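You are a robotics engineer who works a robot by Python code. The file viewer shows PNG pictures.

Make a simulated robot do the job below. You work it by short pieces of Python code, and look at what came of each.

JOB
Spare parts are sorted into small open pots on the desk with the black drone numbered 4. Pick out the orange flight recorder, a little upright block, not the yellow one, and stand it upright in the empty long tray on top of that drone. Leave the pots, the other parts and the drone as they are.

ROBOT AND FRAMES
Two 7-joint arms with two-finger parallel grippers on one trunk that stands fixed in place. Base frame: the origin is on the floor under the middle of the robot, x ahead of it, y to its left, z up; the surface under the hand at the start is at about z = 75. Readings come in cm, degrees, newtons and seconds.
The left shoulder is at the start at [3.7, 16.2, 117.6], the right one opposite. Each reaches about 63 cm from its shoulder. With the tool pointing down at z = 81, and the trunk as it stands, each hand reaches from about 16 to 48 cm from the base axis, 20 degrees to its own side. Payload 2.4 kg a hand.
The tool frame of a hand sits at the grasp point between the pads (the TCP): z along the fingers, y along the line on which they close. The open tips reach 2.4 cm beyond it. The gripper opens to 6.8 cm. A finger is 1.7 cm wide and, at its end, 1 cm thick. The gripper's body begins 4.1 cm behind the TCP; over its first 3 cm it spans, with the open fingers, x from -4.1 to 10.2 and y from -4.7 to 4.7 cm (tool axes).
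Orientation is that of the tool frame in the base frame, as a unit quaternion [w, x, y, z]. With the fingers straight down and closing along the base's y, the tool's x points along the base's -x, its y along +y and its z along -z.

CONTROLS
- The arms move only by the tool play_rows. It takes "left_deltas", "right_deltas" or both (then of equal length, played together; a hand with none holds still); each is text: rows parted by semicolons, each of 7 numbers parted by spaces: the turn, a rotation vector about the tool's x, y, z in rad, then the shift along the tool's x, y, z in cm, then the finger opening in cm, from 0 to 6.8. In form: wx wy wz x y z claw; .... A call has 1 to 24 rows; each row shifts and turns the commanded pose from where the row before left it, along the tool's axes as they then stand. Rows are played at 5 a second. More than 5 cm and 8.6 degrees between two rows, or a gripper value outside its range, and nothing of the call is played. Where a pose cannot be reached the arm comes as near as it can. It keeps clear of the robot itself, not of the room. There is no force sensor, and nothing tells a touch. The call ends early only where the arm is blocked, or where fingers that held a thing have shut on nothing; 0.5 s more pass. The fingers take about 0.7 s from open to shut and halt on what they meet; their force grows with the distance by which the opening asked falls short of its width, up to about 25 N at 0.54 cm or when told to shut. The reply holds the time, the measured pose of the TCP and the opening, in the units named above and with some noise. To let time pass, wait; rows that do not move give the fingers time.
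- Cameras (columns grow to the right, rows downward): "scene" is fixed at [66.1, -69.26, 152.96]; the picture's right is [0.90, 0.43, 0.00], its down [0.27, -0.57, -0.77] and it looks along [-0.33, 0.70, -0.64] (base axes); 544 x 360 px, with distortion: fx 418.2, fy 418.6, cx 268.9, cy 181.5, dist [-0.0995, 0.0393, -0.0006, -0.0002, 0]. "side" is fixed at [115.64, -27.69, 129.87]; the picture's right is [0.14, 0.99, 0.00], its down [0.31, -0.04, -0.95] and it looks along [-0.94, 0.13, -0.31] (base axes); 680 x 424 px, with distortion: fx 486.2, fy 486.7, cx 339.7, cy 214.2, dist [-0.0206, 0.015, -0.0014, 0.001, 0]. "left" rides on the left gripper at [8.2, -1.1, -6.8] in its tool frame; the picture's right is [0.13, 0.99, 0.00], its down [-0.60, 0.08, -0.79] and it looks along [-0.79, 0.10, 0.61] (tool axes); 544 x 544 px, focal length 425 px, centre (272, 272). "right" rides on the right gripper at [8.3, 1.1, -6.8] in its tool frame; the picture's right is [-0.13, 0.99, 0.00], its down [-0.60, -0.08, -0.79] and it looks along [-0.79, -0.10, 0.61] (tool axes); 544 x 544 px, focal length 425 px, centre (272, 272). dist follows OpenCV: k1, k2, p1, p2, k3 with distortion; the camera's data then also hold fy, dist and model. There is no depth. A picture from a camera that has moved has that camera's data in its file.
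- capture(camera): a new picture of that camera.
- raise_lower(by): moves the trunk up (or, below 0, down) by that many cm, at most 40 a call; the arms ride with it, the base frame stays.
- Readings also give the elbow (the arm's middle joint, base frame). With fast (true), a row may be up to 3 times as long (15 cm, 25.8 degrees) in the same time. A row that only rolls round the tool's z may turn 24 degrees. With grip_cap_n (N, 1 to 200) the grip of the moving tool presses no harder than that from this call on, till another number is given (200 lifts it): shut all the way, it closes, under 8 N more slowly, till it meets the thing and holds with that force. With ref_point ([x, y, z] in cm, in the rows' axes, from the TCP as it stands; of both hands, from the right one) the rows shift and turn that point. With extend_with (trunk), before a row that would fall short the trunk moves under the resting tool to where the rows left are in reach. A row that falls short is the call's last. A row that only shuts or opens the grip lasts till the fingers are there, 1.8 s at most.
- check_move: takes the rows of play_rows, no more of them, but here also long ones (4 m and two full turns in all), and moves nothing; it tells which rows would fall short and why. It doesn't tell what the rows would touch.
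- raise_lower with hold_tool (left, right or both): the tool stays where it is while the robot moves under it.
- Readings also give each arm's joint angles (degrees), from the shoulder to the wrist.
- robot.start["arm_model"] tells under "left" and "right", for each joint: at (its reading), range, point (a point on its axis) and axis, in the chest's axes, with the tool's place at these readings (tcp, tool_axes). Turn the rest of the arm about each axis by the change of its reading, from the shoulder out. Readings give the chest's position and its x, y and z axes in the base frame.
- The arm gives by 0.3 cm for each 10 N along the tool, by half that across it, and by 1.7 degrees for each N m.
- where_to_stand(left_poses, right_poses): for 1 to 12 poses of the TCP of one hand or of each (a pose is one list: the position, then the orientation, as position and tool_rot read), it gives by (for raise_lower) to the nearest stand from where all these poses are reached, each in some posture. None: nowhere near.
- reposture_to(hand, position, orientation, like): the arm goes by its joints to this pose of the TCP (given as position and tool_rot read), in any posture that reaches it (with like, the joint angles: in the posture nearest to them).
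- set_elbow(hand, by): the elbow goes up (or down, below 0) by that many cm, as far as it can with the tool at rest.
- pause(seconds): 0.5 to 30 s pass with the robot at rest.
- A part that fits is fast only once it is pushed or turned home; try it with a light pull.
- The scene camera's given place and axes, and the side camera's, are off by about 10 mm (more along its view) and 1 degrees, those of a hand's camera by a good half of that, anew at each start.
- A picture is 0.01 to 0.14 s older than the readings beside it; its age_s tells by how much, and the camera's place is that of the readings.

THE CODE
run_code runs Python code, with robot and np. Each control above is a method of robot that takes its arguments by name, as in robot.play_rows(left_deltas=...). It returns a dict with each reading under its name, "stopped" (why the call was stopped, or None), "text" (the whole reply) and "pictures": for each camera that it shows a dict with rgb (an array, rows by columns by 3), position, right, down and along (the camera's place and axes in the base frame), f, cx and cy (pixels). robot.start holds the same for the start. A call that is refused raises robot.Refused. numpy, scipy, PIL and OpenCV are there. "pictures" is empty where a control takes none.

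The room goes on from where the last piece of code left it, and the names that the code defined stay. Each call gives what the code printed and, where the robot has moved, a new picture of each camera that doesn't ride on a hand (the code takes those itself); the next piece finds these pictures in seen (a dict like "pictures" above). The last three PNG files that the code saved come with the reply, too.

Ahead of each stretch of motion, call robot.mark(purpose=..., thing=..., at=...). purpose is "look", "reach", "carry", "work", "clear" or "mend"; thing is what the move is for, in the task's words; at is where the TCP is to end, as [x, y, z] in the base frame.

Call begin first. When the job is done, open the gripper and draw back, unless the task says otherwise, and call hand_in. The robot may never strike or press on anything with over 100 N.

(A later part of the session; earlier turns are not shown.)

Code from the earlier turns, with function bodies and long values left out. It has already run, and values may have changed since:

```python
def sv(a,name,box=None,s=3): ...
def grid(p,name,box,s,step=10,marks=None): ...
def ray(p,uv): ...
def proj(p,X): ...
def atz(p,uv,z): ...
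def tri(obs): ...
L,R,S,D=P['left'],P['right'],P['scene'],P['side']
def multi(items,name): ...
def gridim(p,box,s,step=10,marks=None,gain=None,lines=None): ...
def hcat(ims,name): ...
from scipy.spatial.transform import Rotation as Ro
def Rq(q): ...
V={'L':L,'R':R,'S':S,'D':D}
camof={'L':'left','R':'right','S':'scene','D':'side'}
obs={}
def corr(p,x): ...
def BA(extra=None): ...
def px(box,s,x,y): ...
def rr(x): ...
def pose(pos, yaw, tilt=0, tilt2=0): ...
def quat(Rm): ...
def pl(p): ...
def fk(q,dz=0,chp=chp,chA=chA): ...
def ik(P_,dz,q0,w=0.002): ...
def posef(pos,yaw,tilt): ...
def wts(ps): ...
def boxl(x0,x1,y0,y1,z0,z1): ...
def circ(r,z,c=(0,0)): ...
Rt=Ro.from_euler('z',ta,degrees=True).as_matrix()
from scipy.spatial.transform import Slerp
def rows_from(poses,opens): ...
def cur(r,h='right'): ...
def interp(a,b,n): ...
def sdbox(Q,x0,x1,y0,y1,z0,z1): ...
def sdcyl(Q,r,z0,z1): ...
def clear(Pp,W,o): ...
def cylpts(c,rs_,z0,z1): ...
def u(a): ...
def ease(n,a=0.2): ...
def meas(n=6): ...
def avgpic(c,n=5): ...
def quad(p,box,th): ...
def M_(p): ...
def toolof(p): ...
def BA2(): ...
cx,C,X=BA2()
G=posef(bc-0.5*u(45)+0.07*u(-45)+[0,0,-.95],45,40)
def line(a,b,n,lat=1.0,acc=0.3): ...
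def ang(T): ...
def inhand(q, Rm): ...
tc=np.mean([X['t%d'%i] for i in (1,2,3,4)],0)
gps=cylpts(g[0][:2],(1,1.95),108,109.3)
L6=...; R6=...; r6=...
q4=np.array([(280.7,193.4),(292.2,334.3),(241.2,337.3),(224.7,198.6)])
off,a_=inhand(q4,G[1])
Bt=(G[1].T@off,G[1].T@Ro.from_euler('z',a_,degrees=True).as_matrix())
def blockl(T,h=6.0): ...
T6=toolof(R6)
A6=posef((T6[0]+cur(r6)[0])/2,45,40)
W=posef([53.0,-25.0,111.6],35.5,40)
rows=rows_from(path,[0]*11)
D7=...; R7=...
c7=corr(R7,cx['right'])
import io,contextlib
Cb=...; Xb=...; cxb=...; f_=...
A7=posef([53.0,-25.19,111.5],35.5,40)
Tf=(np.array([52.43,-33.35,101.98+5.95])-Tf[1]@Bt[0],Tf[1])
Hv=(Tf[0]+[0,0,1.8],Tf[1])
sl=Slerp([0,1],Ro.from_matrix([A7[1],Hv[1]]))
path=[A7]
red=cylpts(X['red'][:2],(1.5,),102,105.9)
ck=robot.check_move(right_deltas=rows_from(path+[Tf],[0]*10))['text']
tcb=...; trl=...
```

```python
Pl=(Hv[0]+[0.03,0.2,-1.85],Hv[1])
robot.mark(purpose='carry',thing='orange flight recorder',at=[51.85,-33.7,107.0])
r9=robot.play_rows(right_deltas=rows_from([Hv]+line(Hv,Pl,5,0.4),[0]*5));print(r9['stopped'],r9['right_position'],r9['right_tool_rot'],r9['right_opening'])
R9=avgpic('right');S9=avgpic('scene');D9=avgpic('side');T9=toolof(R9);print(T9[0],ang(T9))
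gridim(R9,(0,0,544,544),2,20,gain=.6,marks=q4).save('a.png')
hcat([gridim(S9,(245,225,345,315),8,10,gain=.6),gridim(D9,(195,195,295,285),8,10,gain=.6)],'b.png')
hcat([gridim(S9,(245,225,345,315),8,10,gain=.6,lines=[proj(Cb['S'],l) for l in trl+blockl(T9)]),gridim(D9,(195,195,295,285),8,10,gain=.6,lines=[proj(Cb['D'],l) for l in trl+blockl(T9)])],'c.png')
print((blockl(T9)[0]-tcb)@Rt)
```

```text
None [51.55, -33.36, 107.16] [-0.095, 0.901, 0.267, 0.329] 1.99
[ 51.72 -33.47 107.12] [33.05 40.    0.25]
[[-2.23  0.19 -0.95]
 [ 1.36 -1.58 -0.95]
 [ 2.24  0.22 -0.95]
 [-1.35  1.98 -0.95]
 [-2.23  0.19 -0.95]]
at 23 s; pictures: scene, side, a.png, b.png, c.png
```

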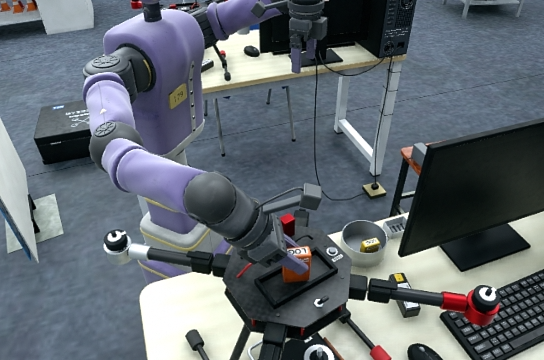

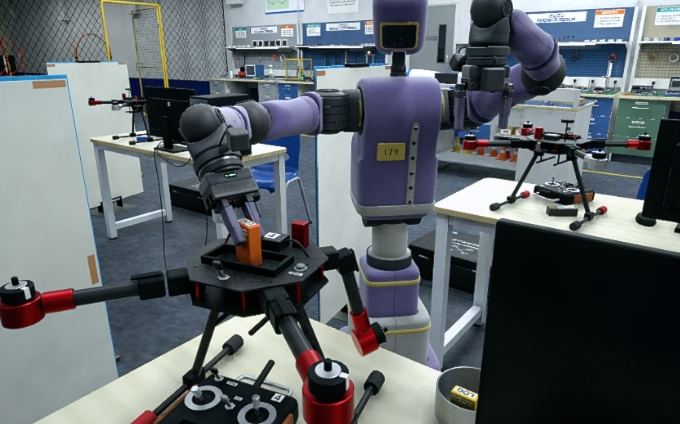

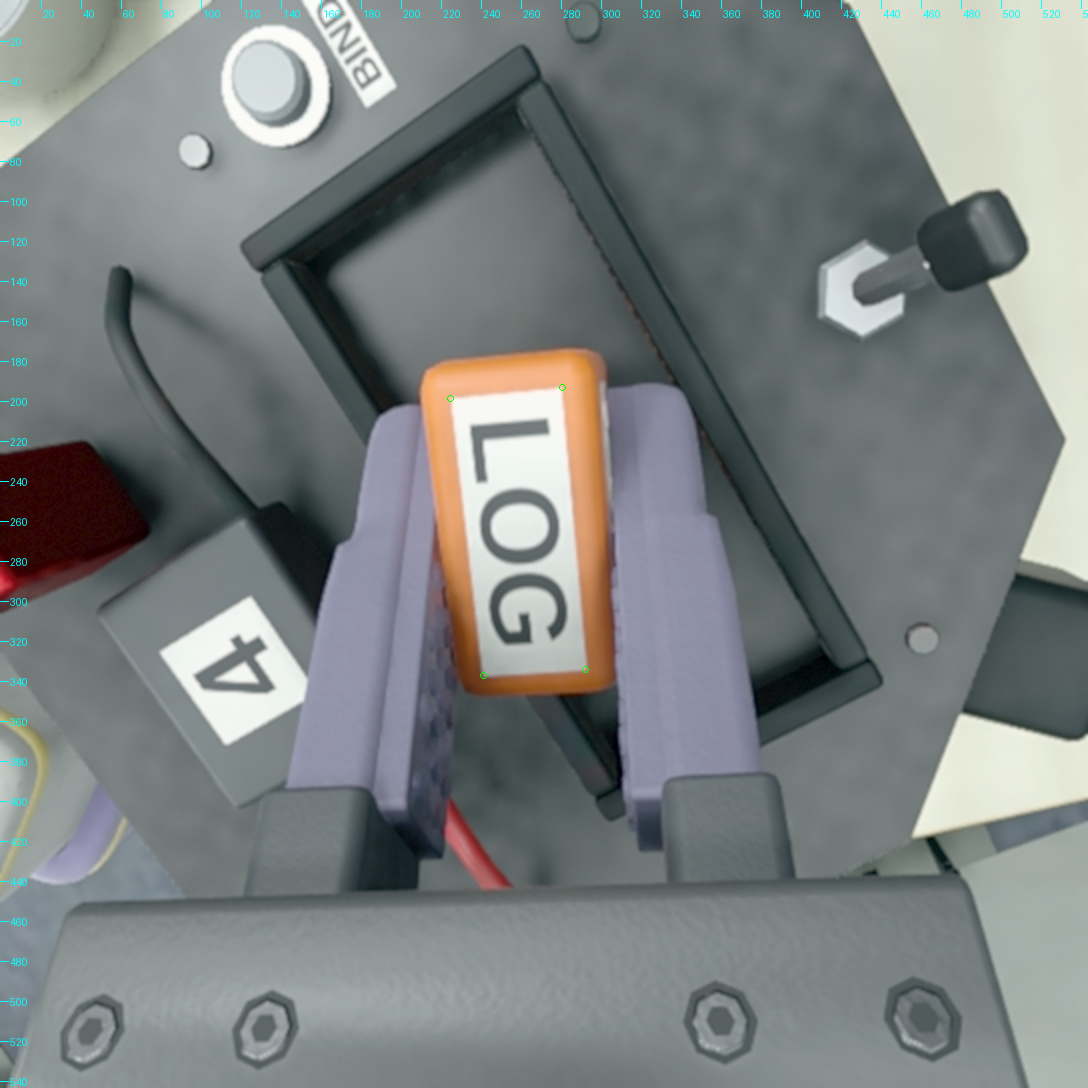

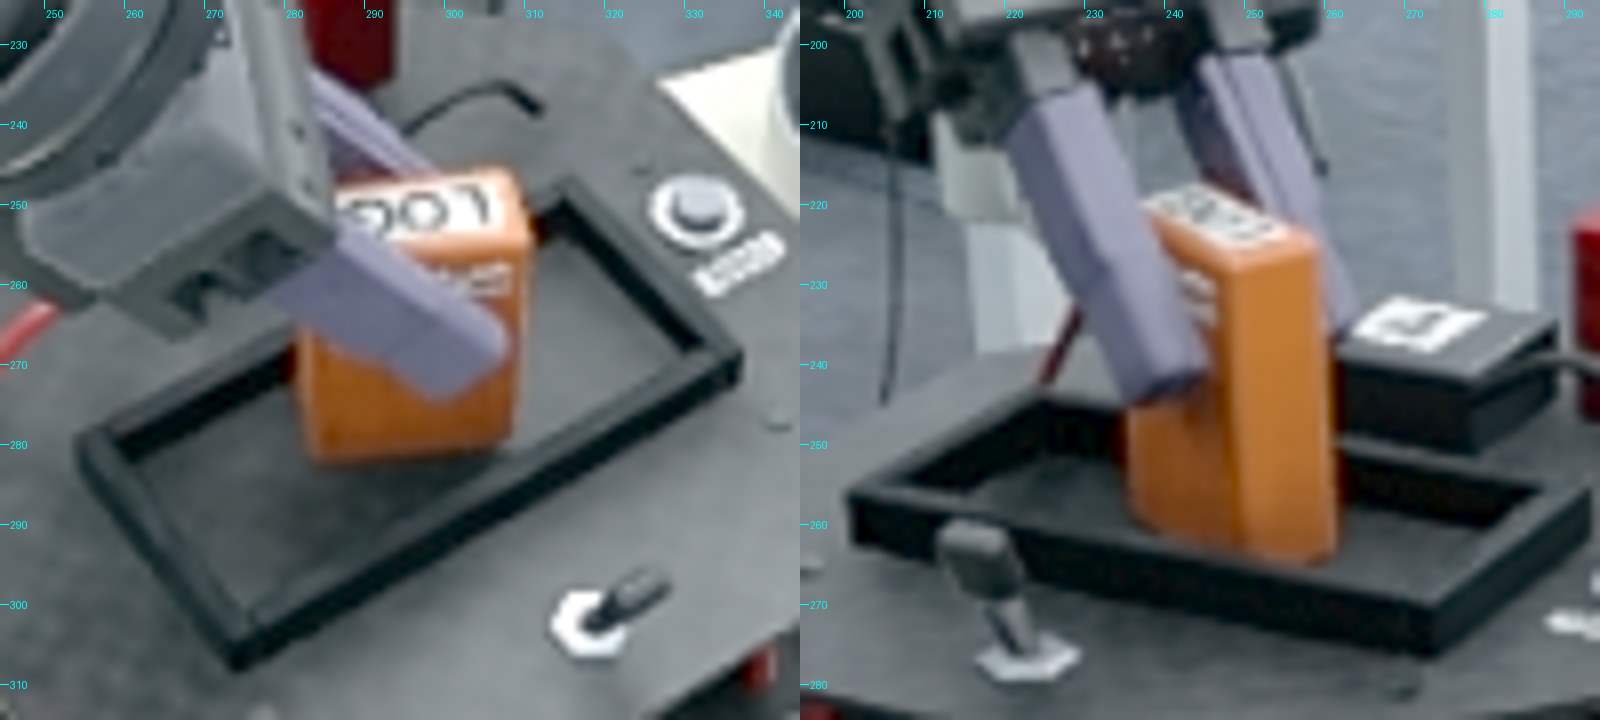

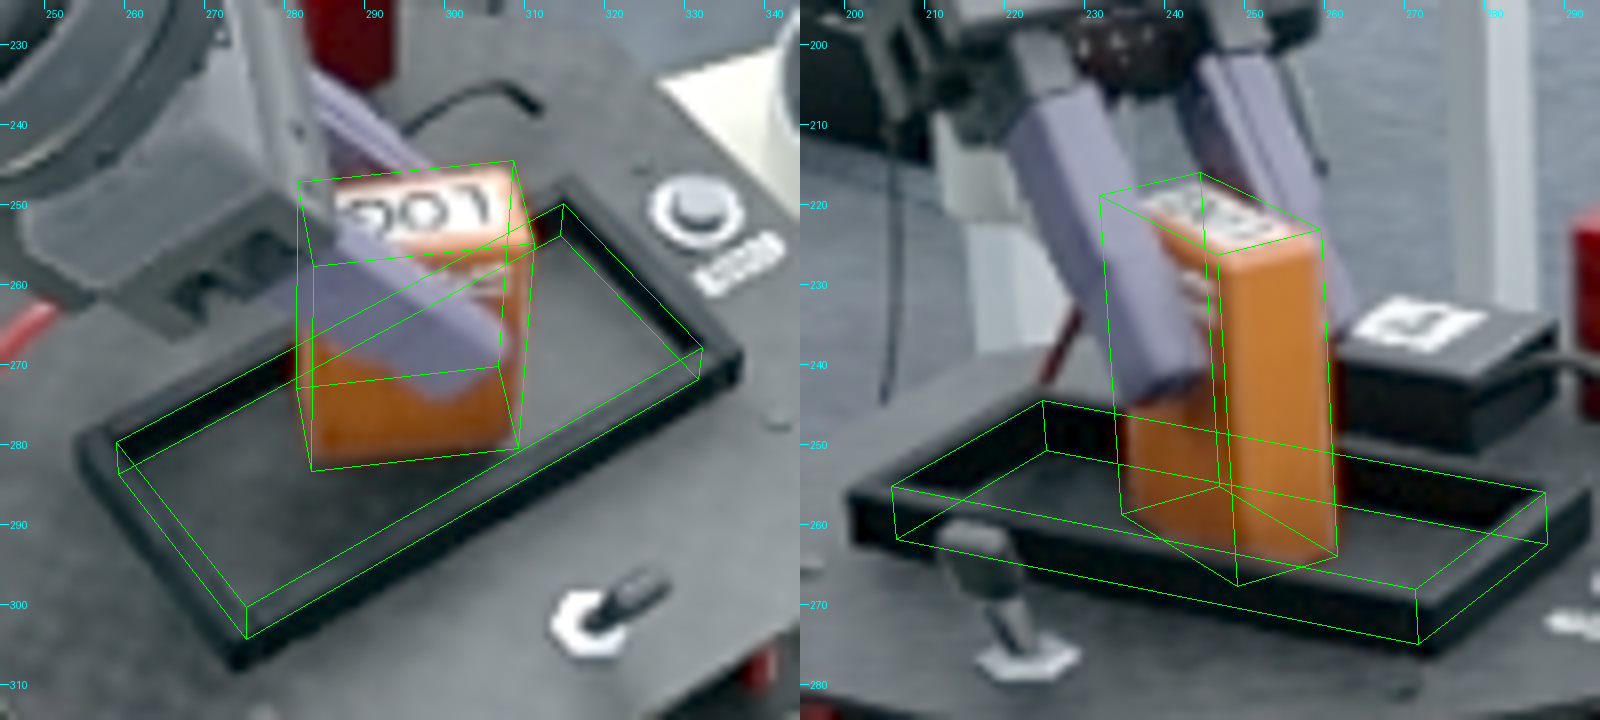

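```python
A9=posef([51.7,-33.45,107.1],33,40);B9=(A9[0]+[0,0,-.1],A9[1])
up=[(B9[0]+[0,0,9*s]-3.5*s**2*u(33),B9[1]) for s in ease(8,0.35)]
path=[A9,B9,B9,B9]+up
ops=[0,3.0,4.5]+[4.5,4.5,5,5.6,6.2,6.8,6.8,6.8]
print([clear(p_,gps,max(o,2)) for p_,o in zip(path[1:],ops)])
rows=rows_from(path,ops)
ck=robot.check_move(right_deltas=rows)['text'];print(ck)
if 'every row' in ck and min(clear(p_,gps,max(o,2))[1] for p_,o in zip(path[1:],ops))>0.6:
    robot.mark(purpose='clear',thing='orange flight recorder',at=[float(v) for v in up[-1][0]])
    r10=robot.play_rows(right_deltas=rows);print(r10['text'])
    R10=avgpic('right');S10=avgpic('scene');D10=avgpic('side')
    gridim(R10,(0,0,544,544),2,20,gain=.6).save('a.png')
    hcat([gridim(S10,(215,195,415,335),4,20,gain=.7),gridim(D10,(180,180,340,300),5,20,gain=.7)],'b.png')
    hcat([gridim(S,(215,195,415,335),4,20,gain=.7),gridim(D,(180,180,340,300),5,20,gain=.7)],'c.png')
```

```text
[('body', 0.89), ('body', 0.89), ('body', 0.89), ('body', 1.06), ('blk', 1.39), ('blk', 1.79), ('blk', 3.02), ('fing', 4.47), ('tip', 4.84), ('tip', 5.05), ('tip', 5.17)]
every row is in reach
time_s: 26.2
left_position: [36.71, 6.44, 119.92]
left_tool_rot: [-0.001, -0.001, 1.0, 0.001]
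left_opening: 6.81
left_joint angles: [115.5, 22.2, -75.2, 79.0, -73.1, 115.4, -116.7]
left_elbow: [25.17, 22.85, 126.79]
right_position: [48.8, -35.43, 116.03]
right_tool_rot: [-0.098, 0.9, 0.268, 0.33]
right_opening: 6.78
right_joint angles: [105.6, 53.7, -75.0, 43.0, -76.0, 81.8, -42.1]
right_elbow: [19.53, -34.15, 121.36]
right joints allow a turn about the tool's z of: [220.0, -130.0]
trunk travel left (down, up): [-39.0, 46.0]
chest position: [2.31, -0.26, 117.53]
chest axes: [[0.9973, 0.0001, -0.0734], [0.0, 1.0, 0.0017], [0.0734, -0.0017, 0.9973]]
at 26 s; pictures: scene, side, a.png, b.png, c.png
```

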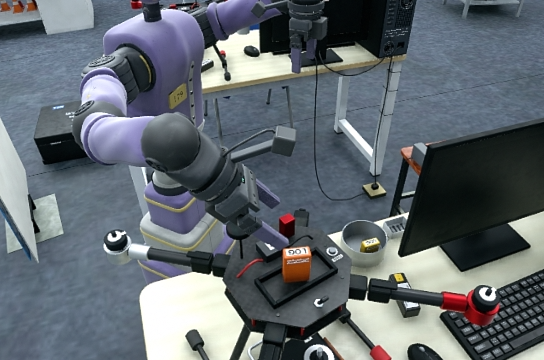

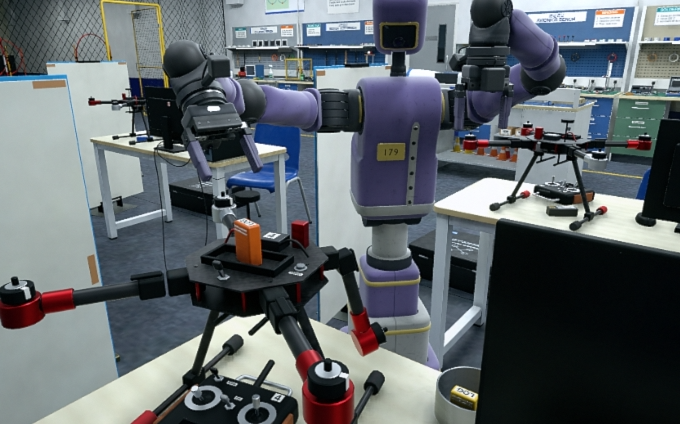

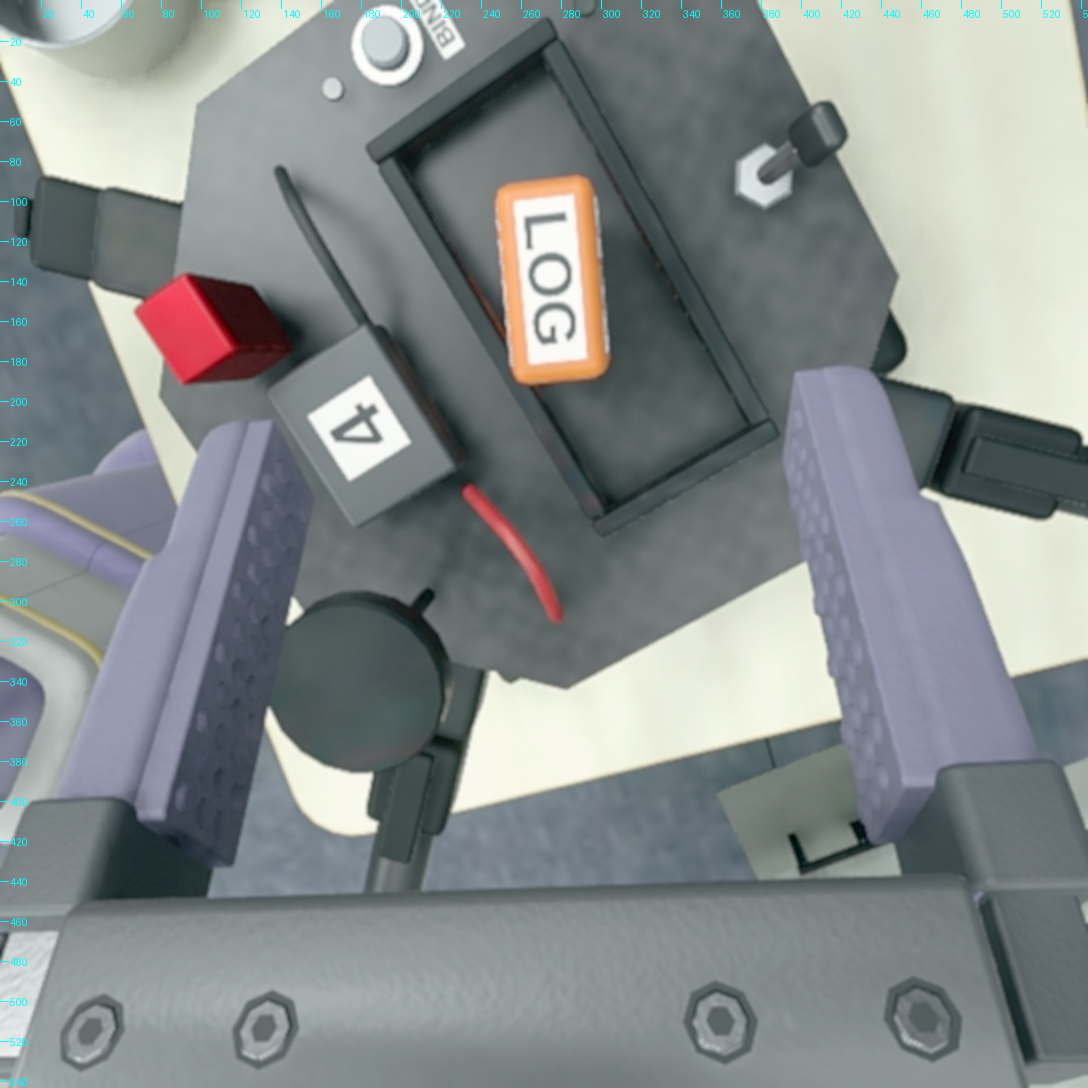

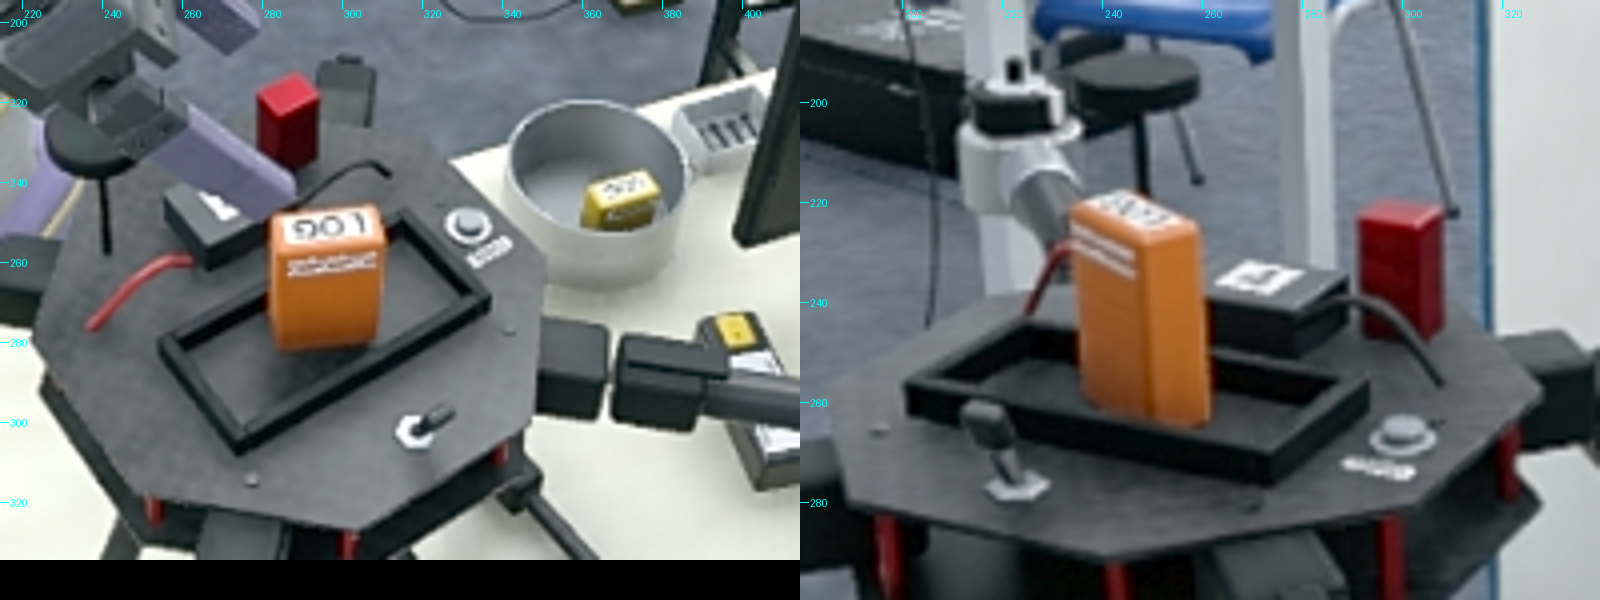

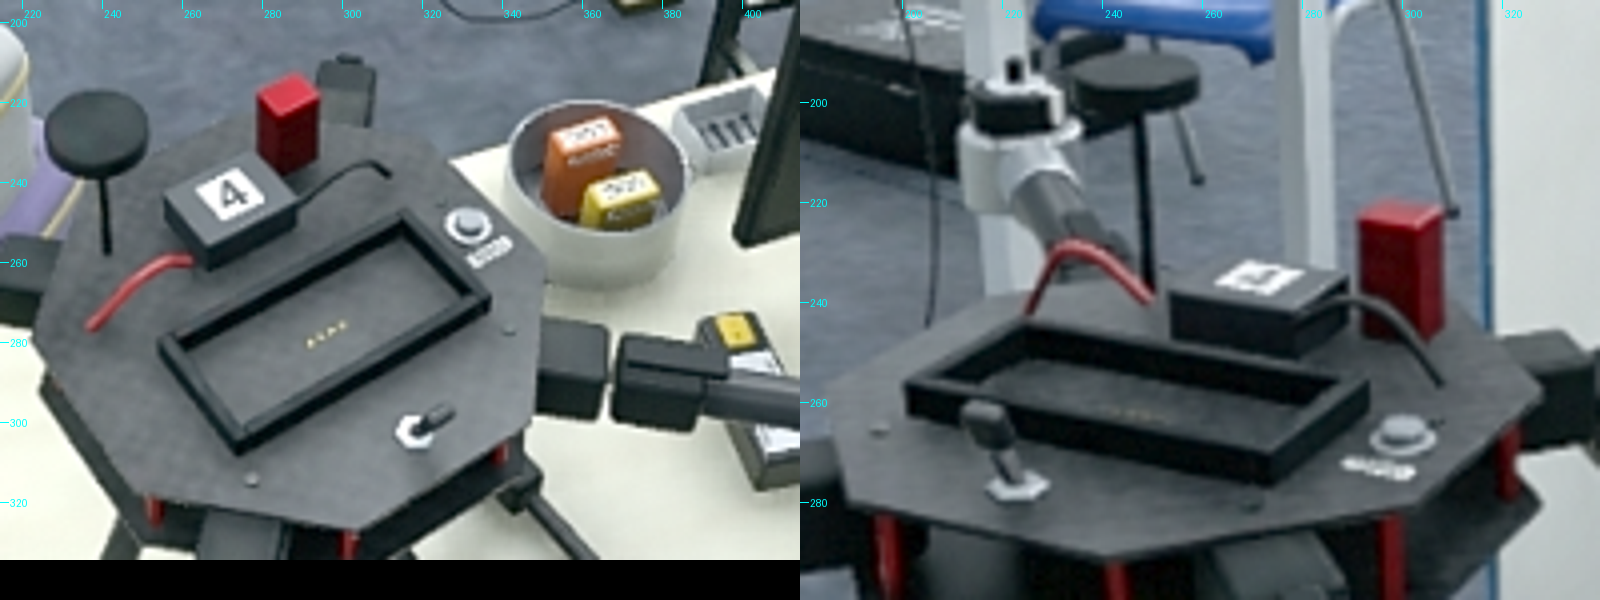

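Request:
hand_in()

```text
Handed in.
```

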